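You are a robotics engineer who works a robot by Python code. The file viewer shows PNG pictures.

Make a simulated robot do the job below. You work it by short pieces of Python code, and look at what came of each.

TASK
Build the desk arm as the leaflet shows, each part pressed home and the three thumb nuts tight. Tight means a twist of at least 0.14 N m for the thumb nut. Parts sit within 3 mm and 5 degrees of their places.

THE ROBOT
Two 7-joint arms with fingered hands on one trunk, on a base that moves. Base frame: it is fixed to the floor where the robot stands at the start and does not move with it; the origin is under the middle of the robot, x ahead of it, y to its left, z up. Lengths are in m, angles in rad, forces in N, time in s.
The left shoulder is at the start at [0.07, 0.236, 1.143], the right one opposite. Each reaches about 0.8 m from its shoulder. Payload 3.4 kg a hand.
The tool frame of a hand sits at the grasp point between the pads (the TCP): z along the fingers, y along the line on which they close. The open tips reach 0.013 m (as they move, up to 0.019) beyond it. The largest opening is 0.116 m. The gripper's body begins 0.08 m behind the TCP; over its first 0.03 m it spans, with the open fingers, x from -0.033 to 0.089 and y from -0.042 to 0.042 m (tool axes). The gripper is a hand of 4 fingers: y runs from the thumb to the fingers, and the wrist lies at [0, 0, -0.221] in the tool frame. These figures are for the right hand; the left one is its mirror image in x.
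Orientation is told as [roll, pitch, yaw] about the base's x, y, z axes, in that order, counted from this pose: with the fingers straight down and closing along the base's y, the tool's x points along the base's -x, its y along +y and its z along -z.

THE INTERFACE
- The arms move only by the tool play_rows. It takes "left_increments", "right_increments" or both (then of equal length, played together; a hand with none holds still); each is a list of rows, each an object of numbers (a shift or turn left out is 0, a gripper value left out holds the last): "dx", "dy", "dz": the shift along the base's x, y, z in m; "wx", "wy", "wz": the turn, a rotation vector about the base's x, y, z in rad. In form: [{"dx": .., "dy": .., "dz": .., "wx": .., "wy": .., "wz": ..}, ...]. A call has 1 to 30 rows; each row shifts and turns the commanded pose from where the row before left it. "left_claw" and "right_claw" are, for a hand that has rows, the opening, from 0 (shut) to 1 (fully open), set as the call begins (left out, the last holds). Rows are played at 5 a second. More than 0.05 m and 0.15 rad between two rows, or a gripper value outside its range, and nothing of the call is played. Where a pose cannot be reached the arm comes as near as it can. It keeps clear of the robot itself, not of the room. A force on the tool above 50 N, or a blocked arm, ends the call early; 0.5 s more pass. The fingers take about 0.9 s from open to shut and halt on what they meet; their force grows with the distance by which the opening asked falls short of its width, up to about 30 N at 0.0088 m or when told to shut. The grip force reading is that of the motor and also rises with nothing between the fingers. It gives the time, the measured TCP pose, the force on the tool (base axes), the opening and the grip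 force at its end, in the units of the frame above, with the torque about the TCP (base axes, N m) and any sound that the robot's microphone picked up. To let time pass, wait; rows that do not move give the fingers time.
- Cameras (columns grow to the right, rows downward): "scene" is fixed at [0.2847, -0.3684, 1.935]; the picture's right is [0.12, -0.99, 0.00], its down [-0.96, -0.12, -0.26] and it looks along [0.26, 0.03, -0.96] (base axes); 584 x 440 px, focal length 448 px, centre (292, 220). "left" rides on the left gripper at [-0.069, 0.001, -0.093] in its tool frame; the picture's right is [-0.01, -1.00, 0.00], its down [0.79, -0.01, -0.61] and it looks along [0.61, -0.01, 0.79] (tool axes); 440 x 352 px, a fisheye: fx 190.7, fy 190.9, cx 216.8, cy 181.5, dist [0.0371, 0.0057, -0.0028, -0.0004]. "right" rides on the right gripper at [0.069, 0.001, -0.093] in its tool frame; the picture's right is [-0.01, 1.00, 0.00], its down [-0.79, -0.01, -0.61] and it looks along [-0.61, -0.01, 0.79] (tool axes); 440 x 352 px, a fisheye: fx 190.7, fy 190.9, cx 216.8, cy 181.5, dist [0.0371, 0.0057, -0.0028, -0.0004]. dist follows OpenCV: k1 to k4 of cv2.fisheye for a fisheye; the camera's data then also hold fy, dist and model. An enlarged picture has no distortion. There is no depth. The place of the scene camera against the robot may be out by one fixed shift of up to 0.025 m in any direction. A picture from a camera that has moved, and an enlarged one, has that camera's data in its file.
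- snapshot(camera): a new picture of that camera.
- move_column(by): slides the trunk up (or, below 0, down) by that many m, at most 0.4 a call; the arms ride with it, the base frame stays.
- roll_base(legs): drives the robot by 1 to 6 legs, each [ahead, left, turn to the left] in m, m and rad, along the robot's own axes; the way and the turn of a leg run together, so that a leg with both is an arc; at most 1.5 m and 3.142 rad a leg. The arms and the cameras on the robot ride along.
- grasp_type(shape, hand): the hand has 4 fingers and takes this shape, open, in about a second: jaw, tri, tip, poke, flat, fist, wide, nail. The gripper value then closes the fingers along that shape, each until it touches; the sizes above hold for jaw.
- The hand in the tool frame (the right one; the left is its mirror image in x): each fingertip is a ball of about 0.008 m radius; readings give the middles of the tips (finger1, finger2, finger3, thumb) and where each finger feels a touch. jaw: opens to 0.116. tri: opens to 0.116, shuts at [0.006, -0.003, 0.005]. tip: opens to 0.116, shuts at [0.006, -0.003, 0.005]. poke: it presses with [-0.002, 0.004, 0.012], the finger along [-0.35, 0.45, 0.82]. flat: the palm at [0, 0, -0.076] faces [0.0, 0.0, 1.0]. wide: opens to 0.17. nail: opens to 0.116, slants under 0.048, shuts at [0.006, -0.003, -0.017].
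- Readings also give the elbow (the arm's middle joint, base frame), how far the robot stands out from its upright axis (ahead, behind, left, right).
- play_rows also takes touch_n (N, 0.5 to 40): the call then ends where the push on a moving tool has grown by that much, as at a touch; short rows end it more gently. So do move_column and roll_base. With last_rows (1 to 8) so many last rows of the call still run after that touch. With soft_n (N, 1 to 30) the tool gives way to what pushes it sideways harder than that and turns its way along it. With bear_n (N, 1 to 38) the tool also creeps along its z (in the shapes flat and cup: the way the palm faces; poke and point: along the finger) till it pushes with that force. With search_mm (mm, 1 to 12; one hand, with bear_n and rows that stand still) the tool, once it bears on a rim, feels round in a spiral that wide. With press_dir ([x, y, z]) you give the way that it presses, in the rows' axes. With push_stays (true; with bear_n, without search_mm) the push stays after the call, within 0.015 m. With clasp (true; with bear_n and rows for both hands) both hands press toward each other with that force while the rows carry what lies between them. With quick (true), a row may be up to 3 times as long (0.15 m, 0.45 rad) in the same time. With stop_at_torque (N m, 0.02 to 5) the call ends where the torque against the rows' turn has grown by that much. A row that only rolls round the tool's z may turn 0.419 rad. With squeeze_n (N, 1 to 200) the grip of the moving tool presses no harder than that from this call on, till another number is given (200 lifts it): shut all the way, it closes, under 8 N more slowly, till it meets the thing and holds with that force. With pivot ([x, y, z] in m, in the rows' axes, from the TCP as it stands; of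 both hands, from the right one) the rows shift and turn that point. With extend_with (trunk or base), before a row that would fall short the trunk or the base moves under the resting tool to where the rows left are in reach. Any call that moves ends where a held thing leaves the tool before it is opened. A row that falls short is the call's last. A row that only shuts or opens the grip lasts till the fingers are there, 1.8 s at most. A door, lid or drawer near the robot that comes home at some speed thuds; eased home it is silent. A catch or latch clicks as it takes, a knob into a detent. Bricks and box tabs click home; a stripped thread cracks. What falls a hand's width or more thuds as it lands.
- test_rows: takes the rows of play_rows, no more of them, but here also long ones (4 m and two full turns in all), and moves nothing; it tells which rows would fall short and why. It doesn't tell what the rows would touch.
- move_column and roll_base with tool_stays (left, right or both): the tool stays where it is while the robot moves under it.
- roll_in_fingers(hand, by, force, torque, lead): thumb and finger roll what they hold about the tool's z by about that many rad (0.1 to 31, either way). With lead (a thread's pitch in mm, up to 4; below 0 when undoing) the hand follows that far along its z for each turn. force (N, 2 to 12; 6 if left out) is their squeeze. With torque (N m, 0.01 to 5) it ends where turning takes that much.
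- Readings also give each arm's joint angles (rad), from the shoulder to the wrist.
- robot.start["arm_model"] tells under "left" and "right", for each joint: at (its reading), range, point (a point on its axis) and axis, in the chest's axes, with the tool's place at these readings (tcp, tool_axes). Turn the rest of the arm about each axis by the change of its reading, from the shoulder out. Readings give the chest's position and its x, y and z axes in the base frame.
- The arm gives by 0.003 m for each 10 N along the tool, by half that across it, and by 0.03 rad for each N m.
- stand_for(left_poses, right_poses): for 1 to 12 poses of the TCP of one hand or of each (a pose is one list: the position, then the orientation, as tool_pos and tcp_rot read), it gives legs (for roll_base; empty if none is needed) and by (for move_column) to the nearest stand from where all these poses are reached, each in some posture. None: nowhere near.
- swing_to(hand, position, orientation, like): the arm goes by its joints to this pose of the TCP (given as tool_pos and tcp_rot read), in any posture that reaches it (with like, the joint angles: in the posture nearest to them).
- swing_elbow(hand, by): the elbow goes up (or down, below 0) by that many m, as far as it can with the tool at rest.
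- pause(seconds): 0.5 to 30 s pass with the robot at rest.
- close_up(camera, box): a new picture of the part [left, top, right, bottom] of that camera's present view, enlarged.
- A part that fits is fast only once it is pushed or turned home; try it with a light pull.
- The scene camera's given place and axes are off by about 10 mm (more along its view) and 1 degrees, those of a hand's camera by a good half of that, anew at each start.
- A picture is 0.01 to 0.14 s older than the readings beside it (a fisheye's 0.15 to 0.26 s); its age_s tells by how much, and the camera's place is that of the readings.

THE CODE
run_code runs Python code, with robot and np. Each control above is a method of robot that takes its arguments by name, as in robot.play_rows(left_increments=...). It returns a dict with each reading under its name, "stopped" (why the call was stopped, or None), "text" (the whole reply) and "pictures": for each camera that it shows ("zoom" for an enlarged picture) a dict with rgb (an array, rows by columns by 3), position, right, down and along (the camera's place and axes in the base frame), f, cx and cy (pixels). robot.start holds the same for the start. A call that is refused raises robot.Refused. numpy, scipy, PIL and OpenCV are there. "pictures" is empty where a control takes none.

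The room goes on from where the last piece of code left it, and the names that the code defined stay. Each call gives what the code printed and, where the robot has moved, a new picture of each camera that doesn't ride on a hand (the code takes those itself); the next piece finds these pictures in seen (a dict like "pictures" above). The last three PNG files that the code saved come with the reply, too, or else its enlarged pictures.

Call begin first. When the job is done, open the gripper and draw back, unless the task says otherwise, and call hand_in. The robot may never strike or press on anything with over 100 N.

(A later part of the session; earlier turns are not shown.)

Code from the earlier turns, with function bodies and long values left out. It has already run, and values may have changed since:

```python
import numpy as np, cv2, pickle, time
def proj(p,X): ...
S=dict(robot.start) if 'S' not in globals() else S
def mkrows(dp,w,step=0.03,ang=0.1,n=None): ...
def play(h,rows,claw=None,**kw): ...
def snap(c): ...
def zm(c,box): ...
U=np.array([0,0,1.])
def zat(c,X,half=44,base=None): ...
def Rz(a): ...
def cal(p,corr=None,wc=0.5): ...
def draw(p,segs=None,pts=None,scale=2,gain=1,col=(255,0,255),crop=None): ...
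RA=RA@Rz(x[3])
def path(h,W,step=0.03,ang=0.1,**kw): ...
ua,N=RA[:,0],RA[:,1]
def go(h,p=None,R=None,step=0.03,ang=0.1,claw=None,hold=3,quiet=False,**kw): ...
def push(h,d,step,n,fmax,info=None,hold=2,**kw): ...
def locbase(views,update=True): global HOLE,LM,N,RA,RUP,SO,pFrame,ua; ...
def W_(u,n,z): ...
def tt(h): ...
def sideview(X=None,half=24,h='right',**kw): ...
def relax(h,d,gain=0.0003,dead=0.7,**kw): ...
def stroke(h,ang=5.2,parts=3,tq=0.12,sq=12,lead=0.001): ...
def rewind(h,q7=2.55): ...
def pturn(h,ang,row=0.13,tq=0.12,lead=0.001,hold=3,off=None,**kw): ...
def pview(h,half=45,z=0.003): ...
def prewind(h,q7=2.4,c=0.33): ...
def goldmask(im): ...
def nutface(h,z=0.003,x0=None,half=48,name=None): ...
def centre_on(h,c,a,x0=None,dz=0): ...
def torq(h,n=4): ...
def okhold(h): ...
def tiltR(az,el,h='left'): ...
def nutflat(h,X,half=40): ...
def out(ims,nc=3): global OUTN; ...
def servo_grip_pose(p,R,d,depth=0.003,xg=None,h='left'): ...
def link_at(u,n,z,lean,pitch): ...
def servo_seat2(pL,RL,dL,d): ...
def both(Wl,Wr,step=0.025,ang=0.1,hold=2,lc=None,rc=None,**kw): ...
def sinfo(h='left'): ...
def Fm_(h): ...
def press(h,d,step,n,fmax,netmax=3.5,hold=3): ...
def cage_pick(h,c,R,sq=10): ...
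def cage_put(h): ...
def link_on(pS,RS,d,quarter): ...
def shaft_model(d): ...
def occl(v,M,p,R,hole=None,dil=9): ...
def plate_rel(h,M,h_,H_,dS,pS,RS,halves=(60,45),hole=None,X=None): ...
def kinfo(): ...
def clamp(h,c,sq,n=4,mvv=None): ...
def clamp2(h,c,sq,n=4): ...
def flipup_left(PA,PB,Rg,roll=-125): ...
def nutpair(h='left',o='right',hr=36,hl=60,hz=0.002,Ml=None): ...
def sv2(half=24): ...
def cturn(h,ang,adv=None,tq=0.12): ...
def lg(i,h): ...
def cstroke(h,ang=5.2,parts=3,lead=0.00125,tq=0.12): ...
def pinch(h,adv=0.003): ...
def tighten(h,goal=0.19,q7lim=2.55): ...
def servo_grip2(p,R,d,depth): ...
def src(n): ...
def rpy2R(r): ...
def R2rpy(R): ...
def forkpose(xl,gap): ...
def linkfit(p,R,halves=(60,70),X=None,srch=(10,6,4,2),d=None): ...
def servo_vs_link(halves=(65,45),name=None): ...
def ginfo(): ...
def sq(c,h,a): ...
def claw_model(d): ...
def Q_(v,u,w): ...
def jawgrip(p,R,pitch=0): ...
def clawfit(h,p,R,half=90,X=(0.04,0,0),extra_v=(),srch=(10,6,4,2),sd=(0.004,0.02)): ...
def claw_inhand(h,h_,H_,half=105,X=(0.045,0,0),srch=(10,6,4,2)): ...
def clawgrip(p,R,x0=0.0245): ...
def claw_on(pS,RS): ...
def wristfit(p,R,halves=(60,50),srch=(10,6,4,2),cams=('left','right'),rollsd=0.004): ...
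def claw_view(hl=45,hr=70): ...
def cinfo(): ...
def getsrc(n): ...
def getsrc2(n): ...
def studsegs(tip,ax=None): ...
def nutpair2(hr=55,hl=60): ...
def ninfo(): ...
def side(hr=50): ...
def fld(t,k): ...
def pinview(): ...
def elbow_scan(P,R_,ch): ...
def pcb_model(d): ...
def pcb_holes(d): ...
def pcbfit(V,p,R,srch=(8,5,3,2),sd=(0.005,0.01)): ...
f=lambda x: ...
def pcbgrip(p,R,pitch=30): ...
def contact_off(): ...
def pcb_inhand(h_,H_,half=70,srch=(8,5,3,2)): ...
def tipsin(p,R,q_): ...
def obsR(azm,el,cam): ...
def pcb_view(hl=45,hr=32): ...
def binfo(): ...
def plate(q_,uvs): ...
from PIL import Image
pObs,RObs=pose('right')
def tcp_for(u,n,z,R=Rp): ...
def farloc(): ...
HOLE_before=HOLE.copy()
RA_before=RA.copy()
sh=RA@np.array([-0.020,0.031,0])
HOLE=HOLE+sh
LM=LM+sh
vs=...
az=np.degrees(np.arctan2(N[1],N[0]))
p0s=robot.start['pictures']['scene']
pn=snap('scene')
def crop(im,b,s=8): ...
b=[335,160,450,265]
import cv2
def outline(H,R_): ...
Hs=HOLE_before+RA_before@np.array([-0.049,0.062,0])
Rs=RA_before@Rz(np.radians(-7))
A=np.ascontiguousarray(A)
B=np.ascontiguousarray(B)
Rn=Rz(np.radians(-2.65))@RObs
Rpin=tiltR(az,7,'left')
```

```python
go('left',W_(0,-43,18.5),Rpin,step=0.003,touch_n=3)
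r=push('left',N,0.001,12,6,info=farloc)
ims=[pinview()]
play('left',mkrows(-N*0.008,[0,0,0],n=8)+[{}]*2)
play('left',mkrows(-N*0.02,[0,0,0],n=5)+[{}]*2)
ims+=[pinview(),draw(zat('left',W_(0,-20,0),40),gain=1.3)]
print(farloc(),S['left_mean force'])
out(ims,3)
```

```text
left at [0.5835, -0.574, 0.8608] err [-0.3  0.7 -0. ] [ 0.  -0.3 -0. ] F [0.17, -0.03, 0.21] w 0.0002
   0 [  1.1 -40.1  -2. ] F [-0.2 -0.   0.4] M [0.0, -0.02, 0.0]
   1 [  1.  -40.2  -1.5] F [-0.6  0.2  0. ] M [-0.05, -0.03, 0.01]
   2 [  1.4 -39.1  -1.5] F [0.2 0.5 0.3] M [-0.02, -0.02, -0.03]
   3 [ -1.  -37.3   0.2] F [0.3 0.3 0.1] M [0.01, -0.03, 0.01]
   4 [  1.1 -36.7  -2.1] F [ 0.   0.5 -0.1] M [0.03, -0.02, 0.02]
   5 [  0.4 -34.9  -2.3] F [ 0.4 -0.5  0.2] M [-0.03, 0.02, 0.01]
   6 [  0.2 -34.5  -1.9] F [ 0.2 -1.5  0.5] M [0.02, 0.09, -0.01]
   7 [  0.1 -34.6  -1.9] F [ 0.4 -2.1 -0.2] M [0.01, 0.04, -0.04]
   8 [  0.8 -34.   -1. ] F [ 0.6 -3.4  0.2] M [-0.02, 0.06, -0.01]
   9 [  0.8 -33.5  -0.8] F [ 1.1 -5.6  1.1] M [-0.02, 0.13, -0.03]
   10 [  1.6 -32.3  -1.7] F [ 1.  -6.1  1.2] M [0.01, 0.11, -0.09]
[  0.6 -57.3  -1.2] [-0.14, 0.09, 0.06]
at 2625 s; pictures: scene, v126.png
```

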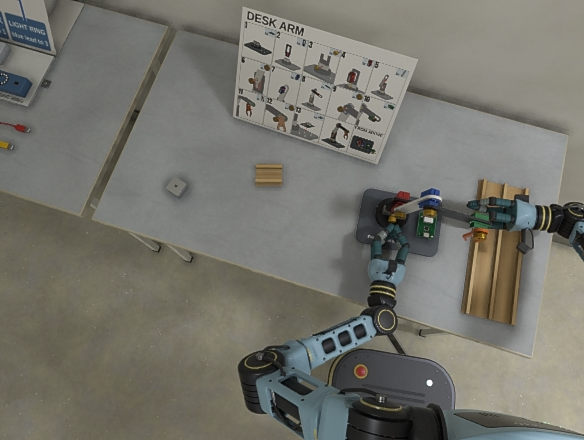

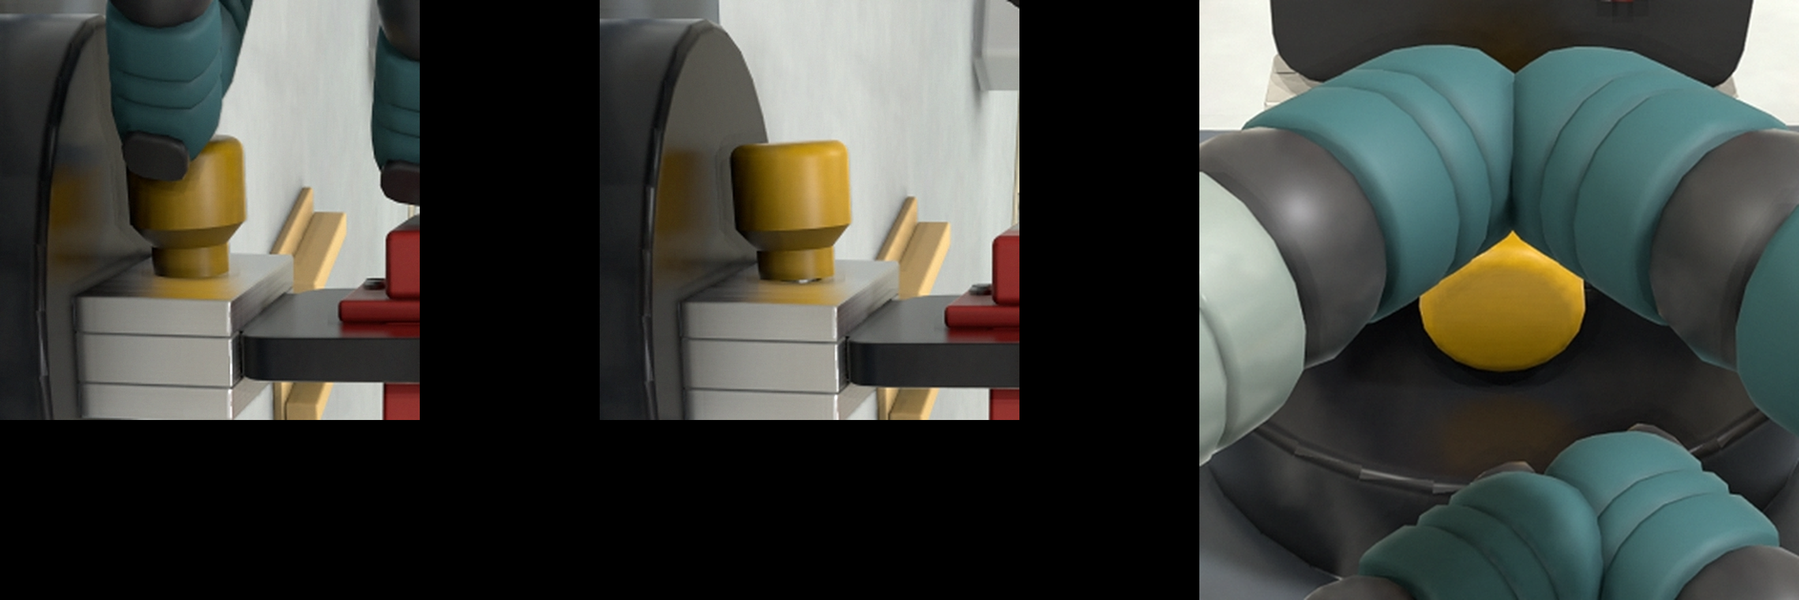

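```python
path('left',[(W_(-10,-130,35),Rpin),(W_(-50,-190,110),tiltR(az,20,'left'))],step=0.02)
path('right',[(W_(280,40,80),Rn),(W_(380,10,150),Rn)],step=0.02)
play('left',[{}]*5,1.0); play('right',[{}]*5,1.0)
r=robot.pause(seconds=15); print('heard' in r['text'])
out([draw(snap('left'),gain=1.3,scale=2),draw(snap('right'),gain=1.3,scale=2)],2)
out([draw(zat('right',W_(0,-10,0),14),gain=1.6),draw(zat('left',W_(40,-10,10),45),gain=1.4),draw(zat('scene',W_(60,-20,80),75),gain=1.3)],3)
```

```text
Traceback (most recent call last):
  File "code329", line 1, in <module>
    path('left',[(W_(-10,-130,35),Rpin),(W_(-50,-190,110),tiltR(az,20,'left'))],step=0.02)
    ~~~~^^^^^^^^^^^^^^^^^^^^^^^^^^^^^^^^^^^^^^^^^^^^^^^^^^^^^^^^^^^^^^^^^^^^^^^^^^^^^^^^^^
RuntimeError: left hand would fall short: row 10 (row 10: joint 4 at its end (1 is at the shoulder); short by 0.013 m and 0.035 rad; the last pose is in reach with the trunk moved by 0.05 m; with extend_with the robot looks for a place from which the rows are in reach)
left fingertips at the last pose, as now bent (base frame): [[0.452, -0.503, 0.969], [0.434, -0.508, 0.935], [0.44, -0.518, 0.932], [0.451, -0.514, 0.969]]
at 2625 s; pictures: scene
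```

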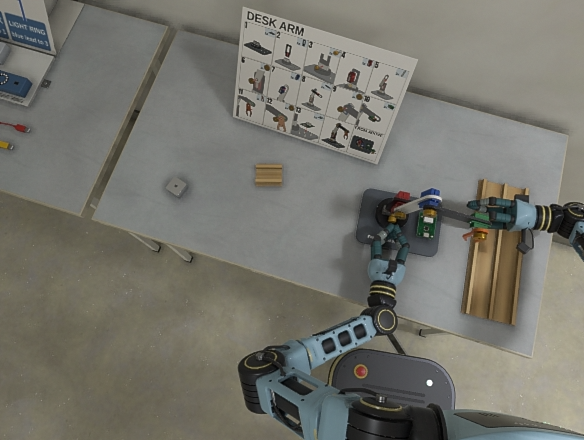

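```python
path('left',[(W_(-10,-130,35),Rpin),(W_(-30,-170,70),tiltR(az,15,'left'))],step=0.02)
path('right',[(W_(280,40,80),Rn),(W_(360,10,140),Rn)],step=0.02)
play('left',[{}]*5,1.0); play('right',[{}]*5,1.0)
r=robot.pause(seconds=15); print('heard' in r['text'])
out([draw(snap('left'),gain=1.3,scale=2),draw(snap('right'),gain=1.3,scale=2)],2)
out([draw(zat('right',W_(0,-10,0),14),gain=1.6),draw(zat('left',W_(40,-10,10),45),gain=1.4),draw(zat('scene',W_(60,-20,80),75),gain=1.3)],3)
```

```text
left p=[0.4588, -0.5305, 0.912] rpy=[0.011, -1.312, -0.13] F=[0.4, -0.1, -1.0] M=[0.0, 0.0, -0.01] w=0.0002 g=8.6
   q [-0.131, 1.206, -1.087, 2.342, 2.023, 1.117, 0.316] elbow [0.1599, -0.2492, 1.1102]
right p=[0.6022, -0.9357, 0.9794] rpy=[1.395, 0.0, -0.04] F=[-0.3, 0.9, -0.6] M=[0.0, -0.02, 0.0] w=0.0 g=7.8
   q [1.23, 0.822, -1.744, 0.969, -0.045, 1.354, 1.114] elbow [0.3192, -1.1551, 1.1579]
False
at 2650 s; pictures: scene, v127.png, v128.png
```

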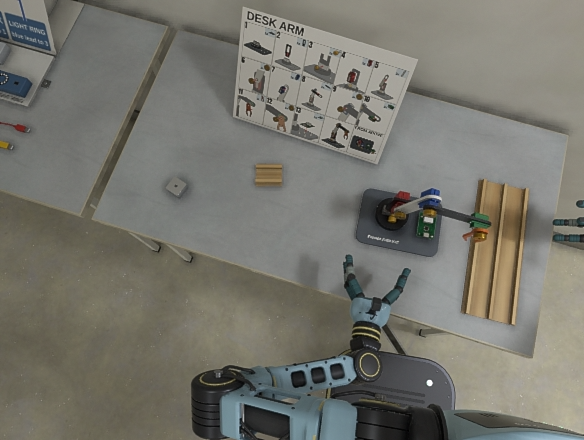

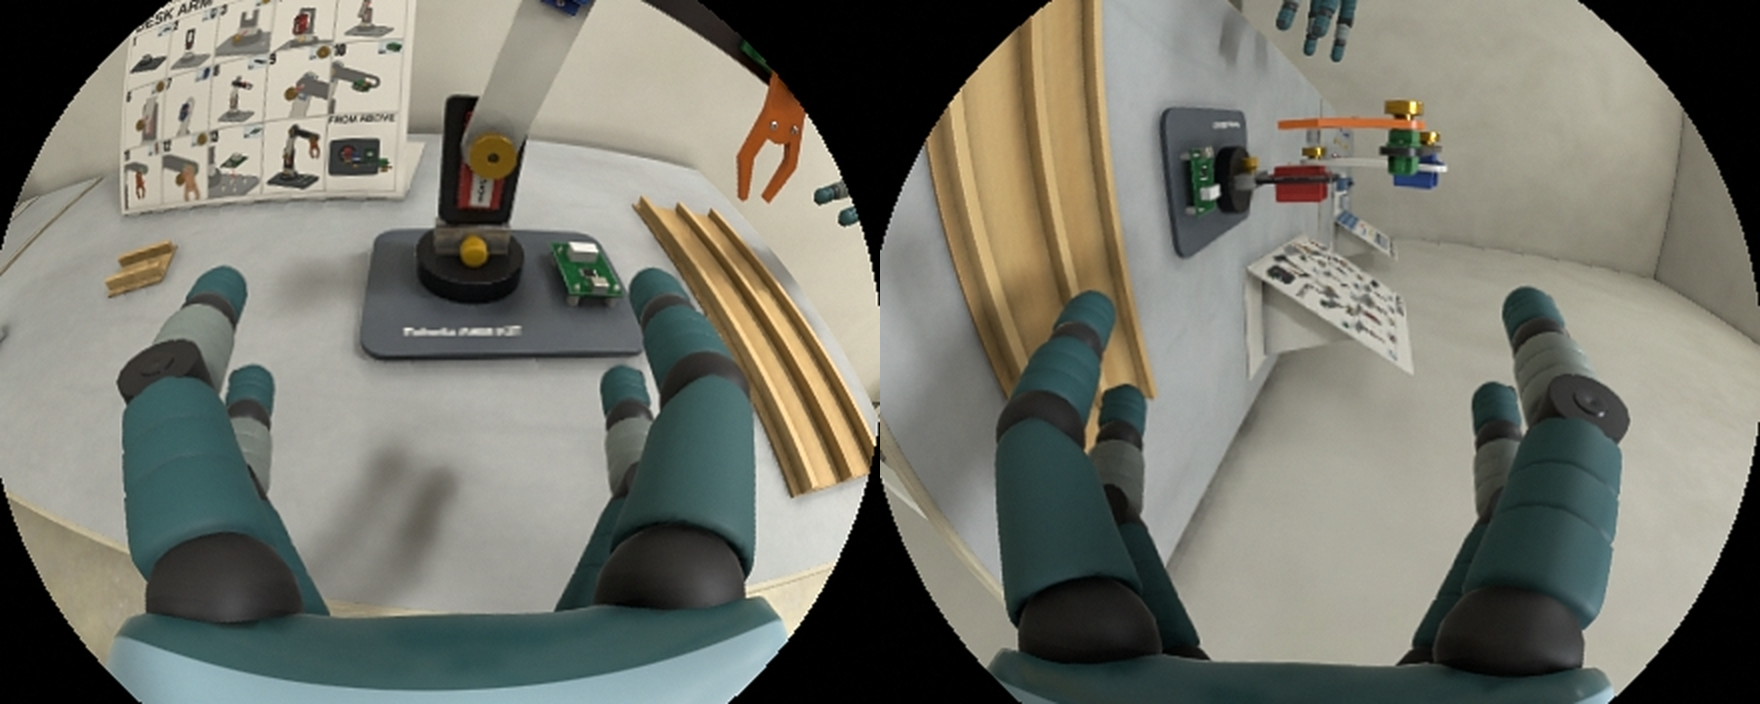

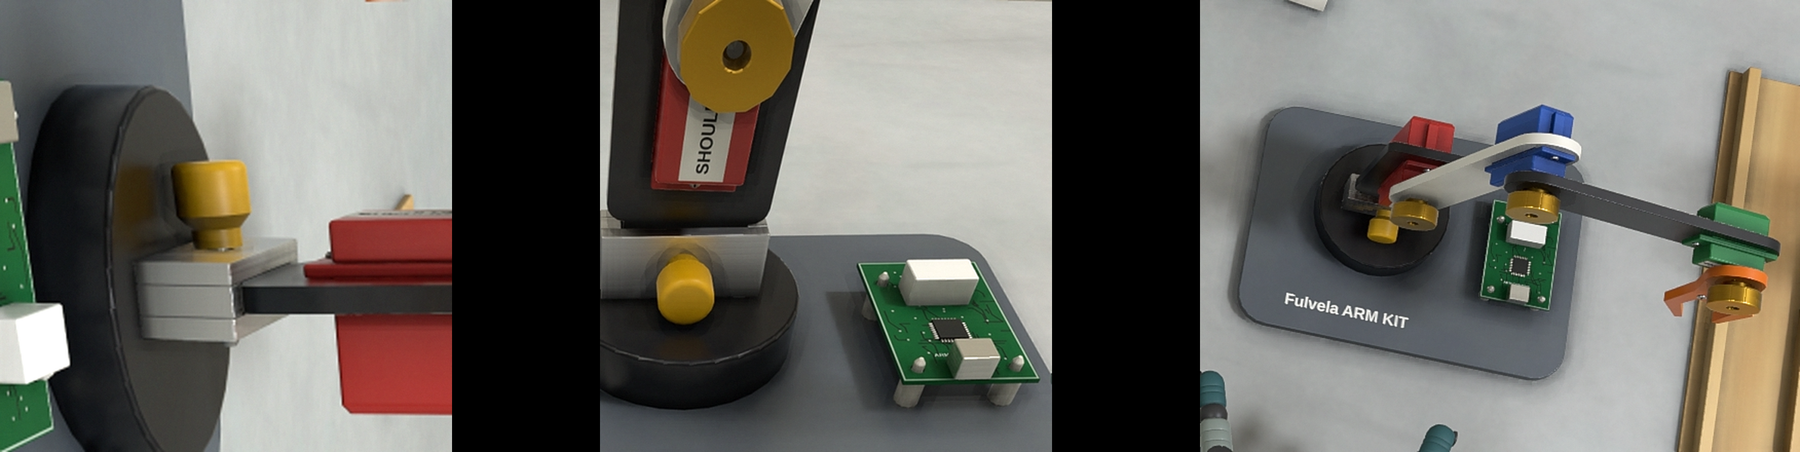

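```python
path('left',[(W_(-110,-175,85),tiltR(az,15,'left'))],step=0.02)
out([draw(zm('scene',[228,88,390,168]),gain=1.15,scale=1.8),draw(zm('scene',[312,112,392,168]),gain=1.15,scale=1.8)],2)
out([draw(snap('left'),gain=1.3,scale=2),draw(zat('scene',W_(60,-20,80),75),gain=1.3,scale=1.4)],2)
print(S['left_mean force'],S['left_gripper_width'],S['right_gripper_width'])
```

```text
left p=[0.4612, -0.4532, 0.928] rpy=[0.005, -1.31, -0.12] F=[-0.2, -0.2, 0.0] M=[0.02, -0.01, 0.03] w=0.1159 g=0.1
   q [-0.175, 1.539, -1.045, 2.37, 1.99, 1.108, 0.641] elbow [0.1753, -0.22, 1.1985]
Traceback (most recent call last):
  File "code331", line 4, in <module>
    print(S['left_mean force'],S['left_gripper_width'],S['right_gripper_width'])
          ~^^^^^^^^^^^^^^^^^^^
KeyError: 'left_mean force'
at 2651 s; pictures: scene, v129.png, v130.png
```

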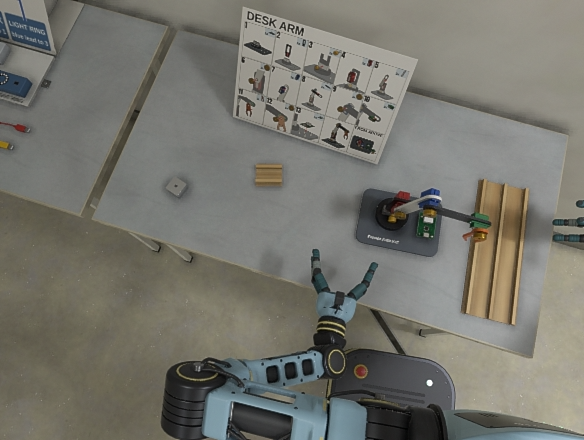

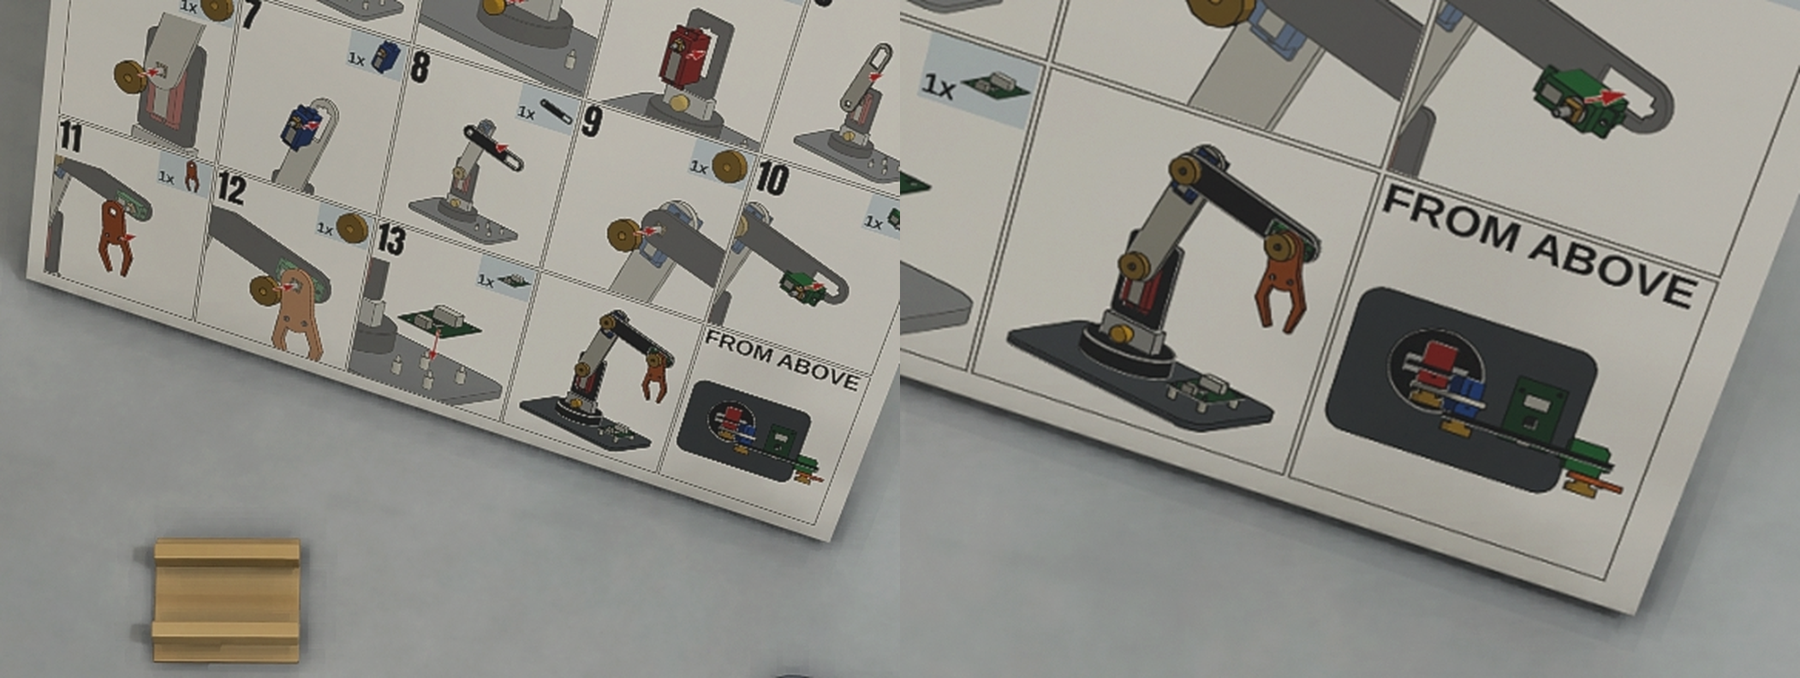

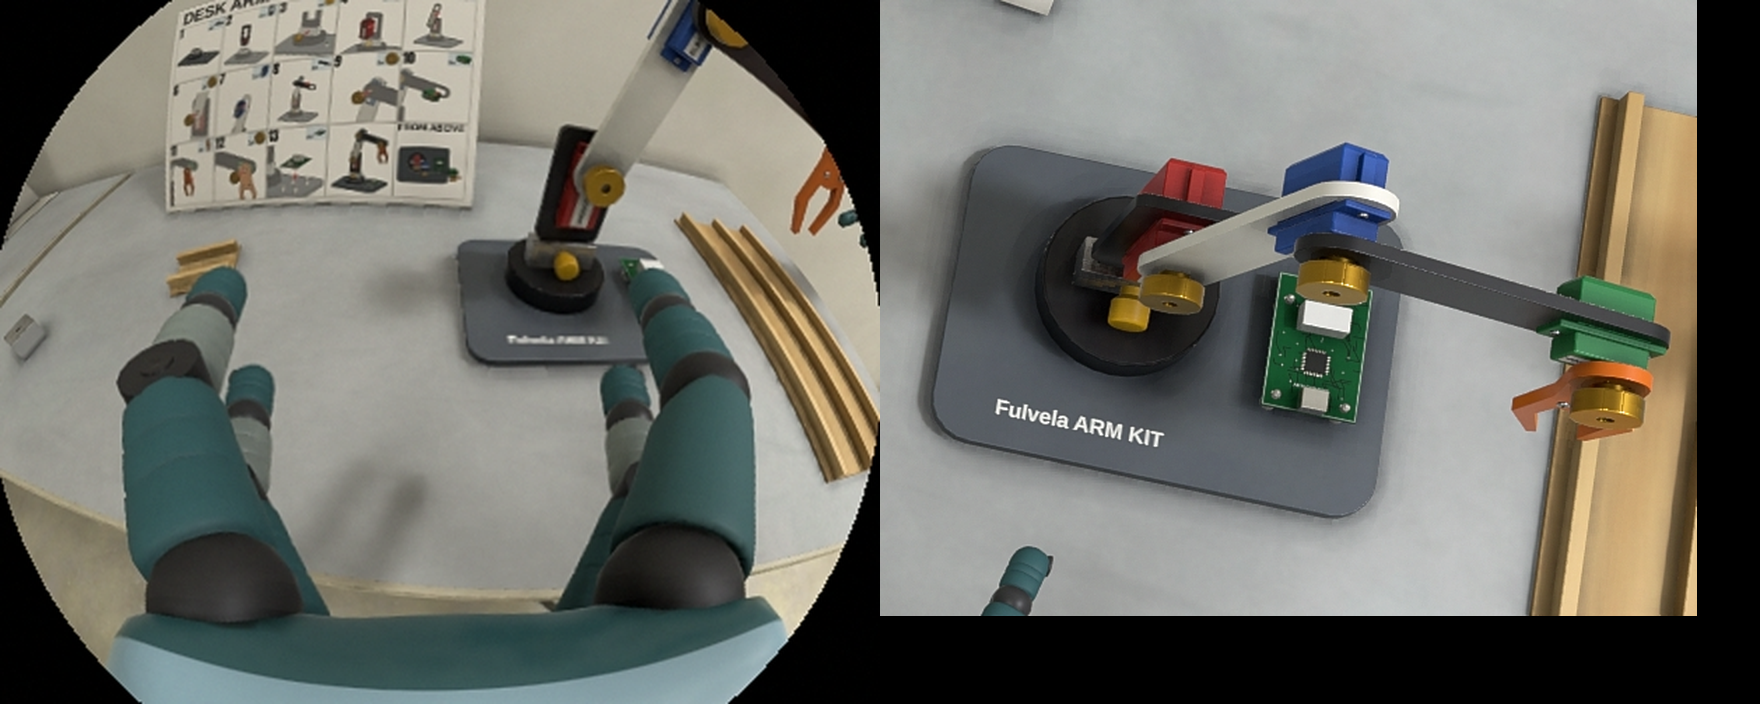

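Request:
hand_in()

```text
Handed in.
```

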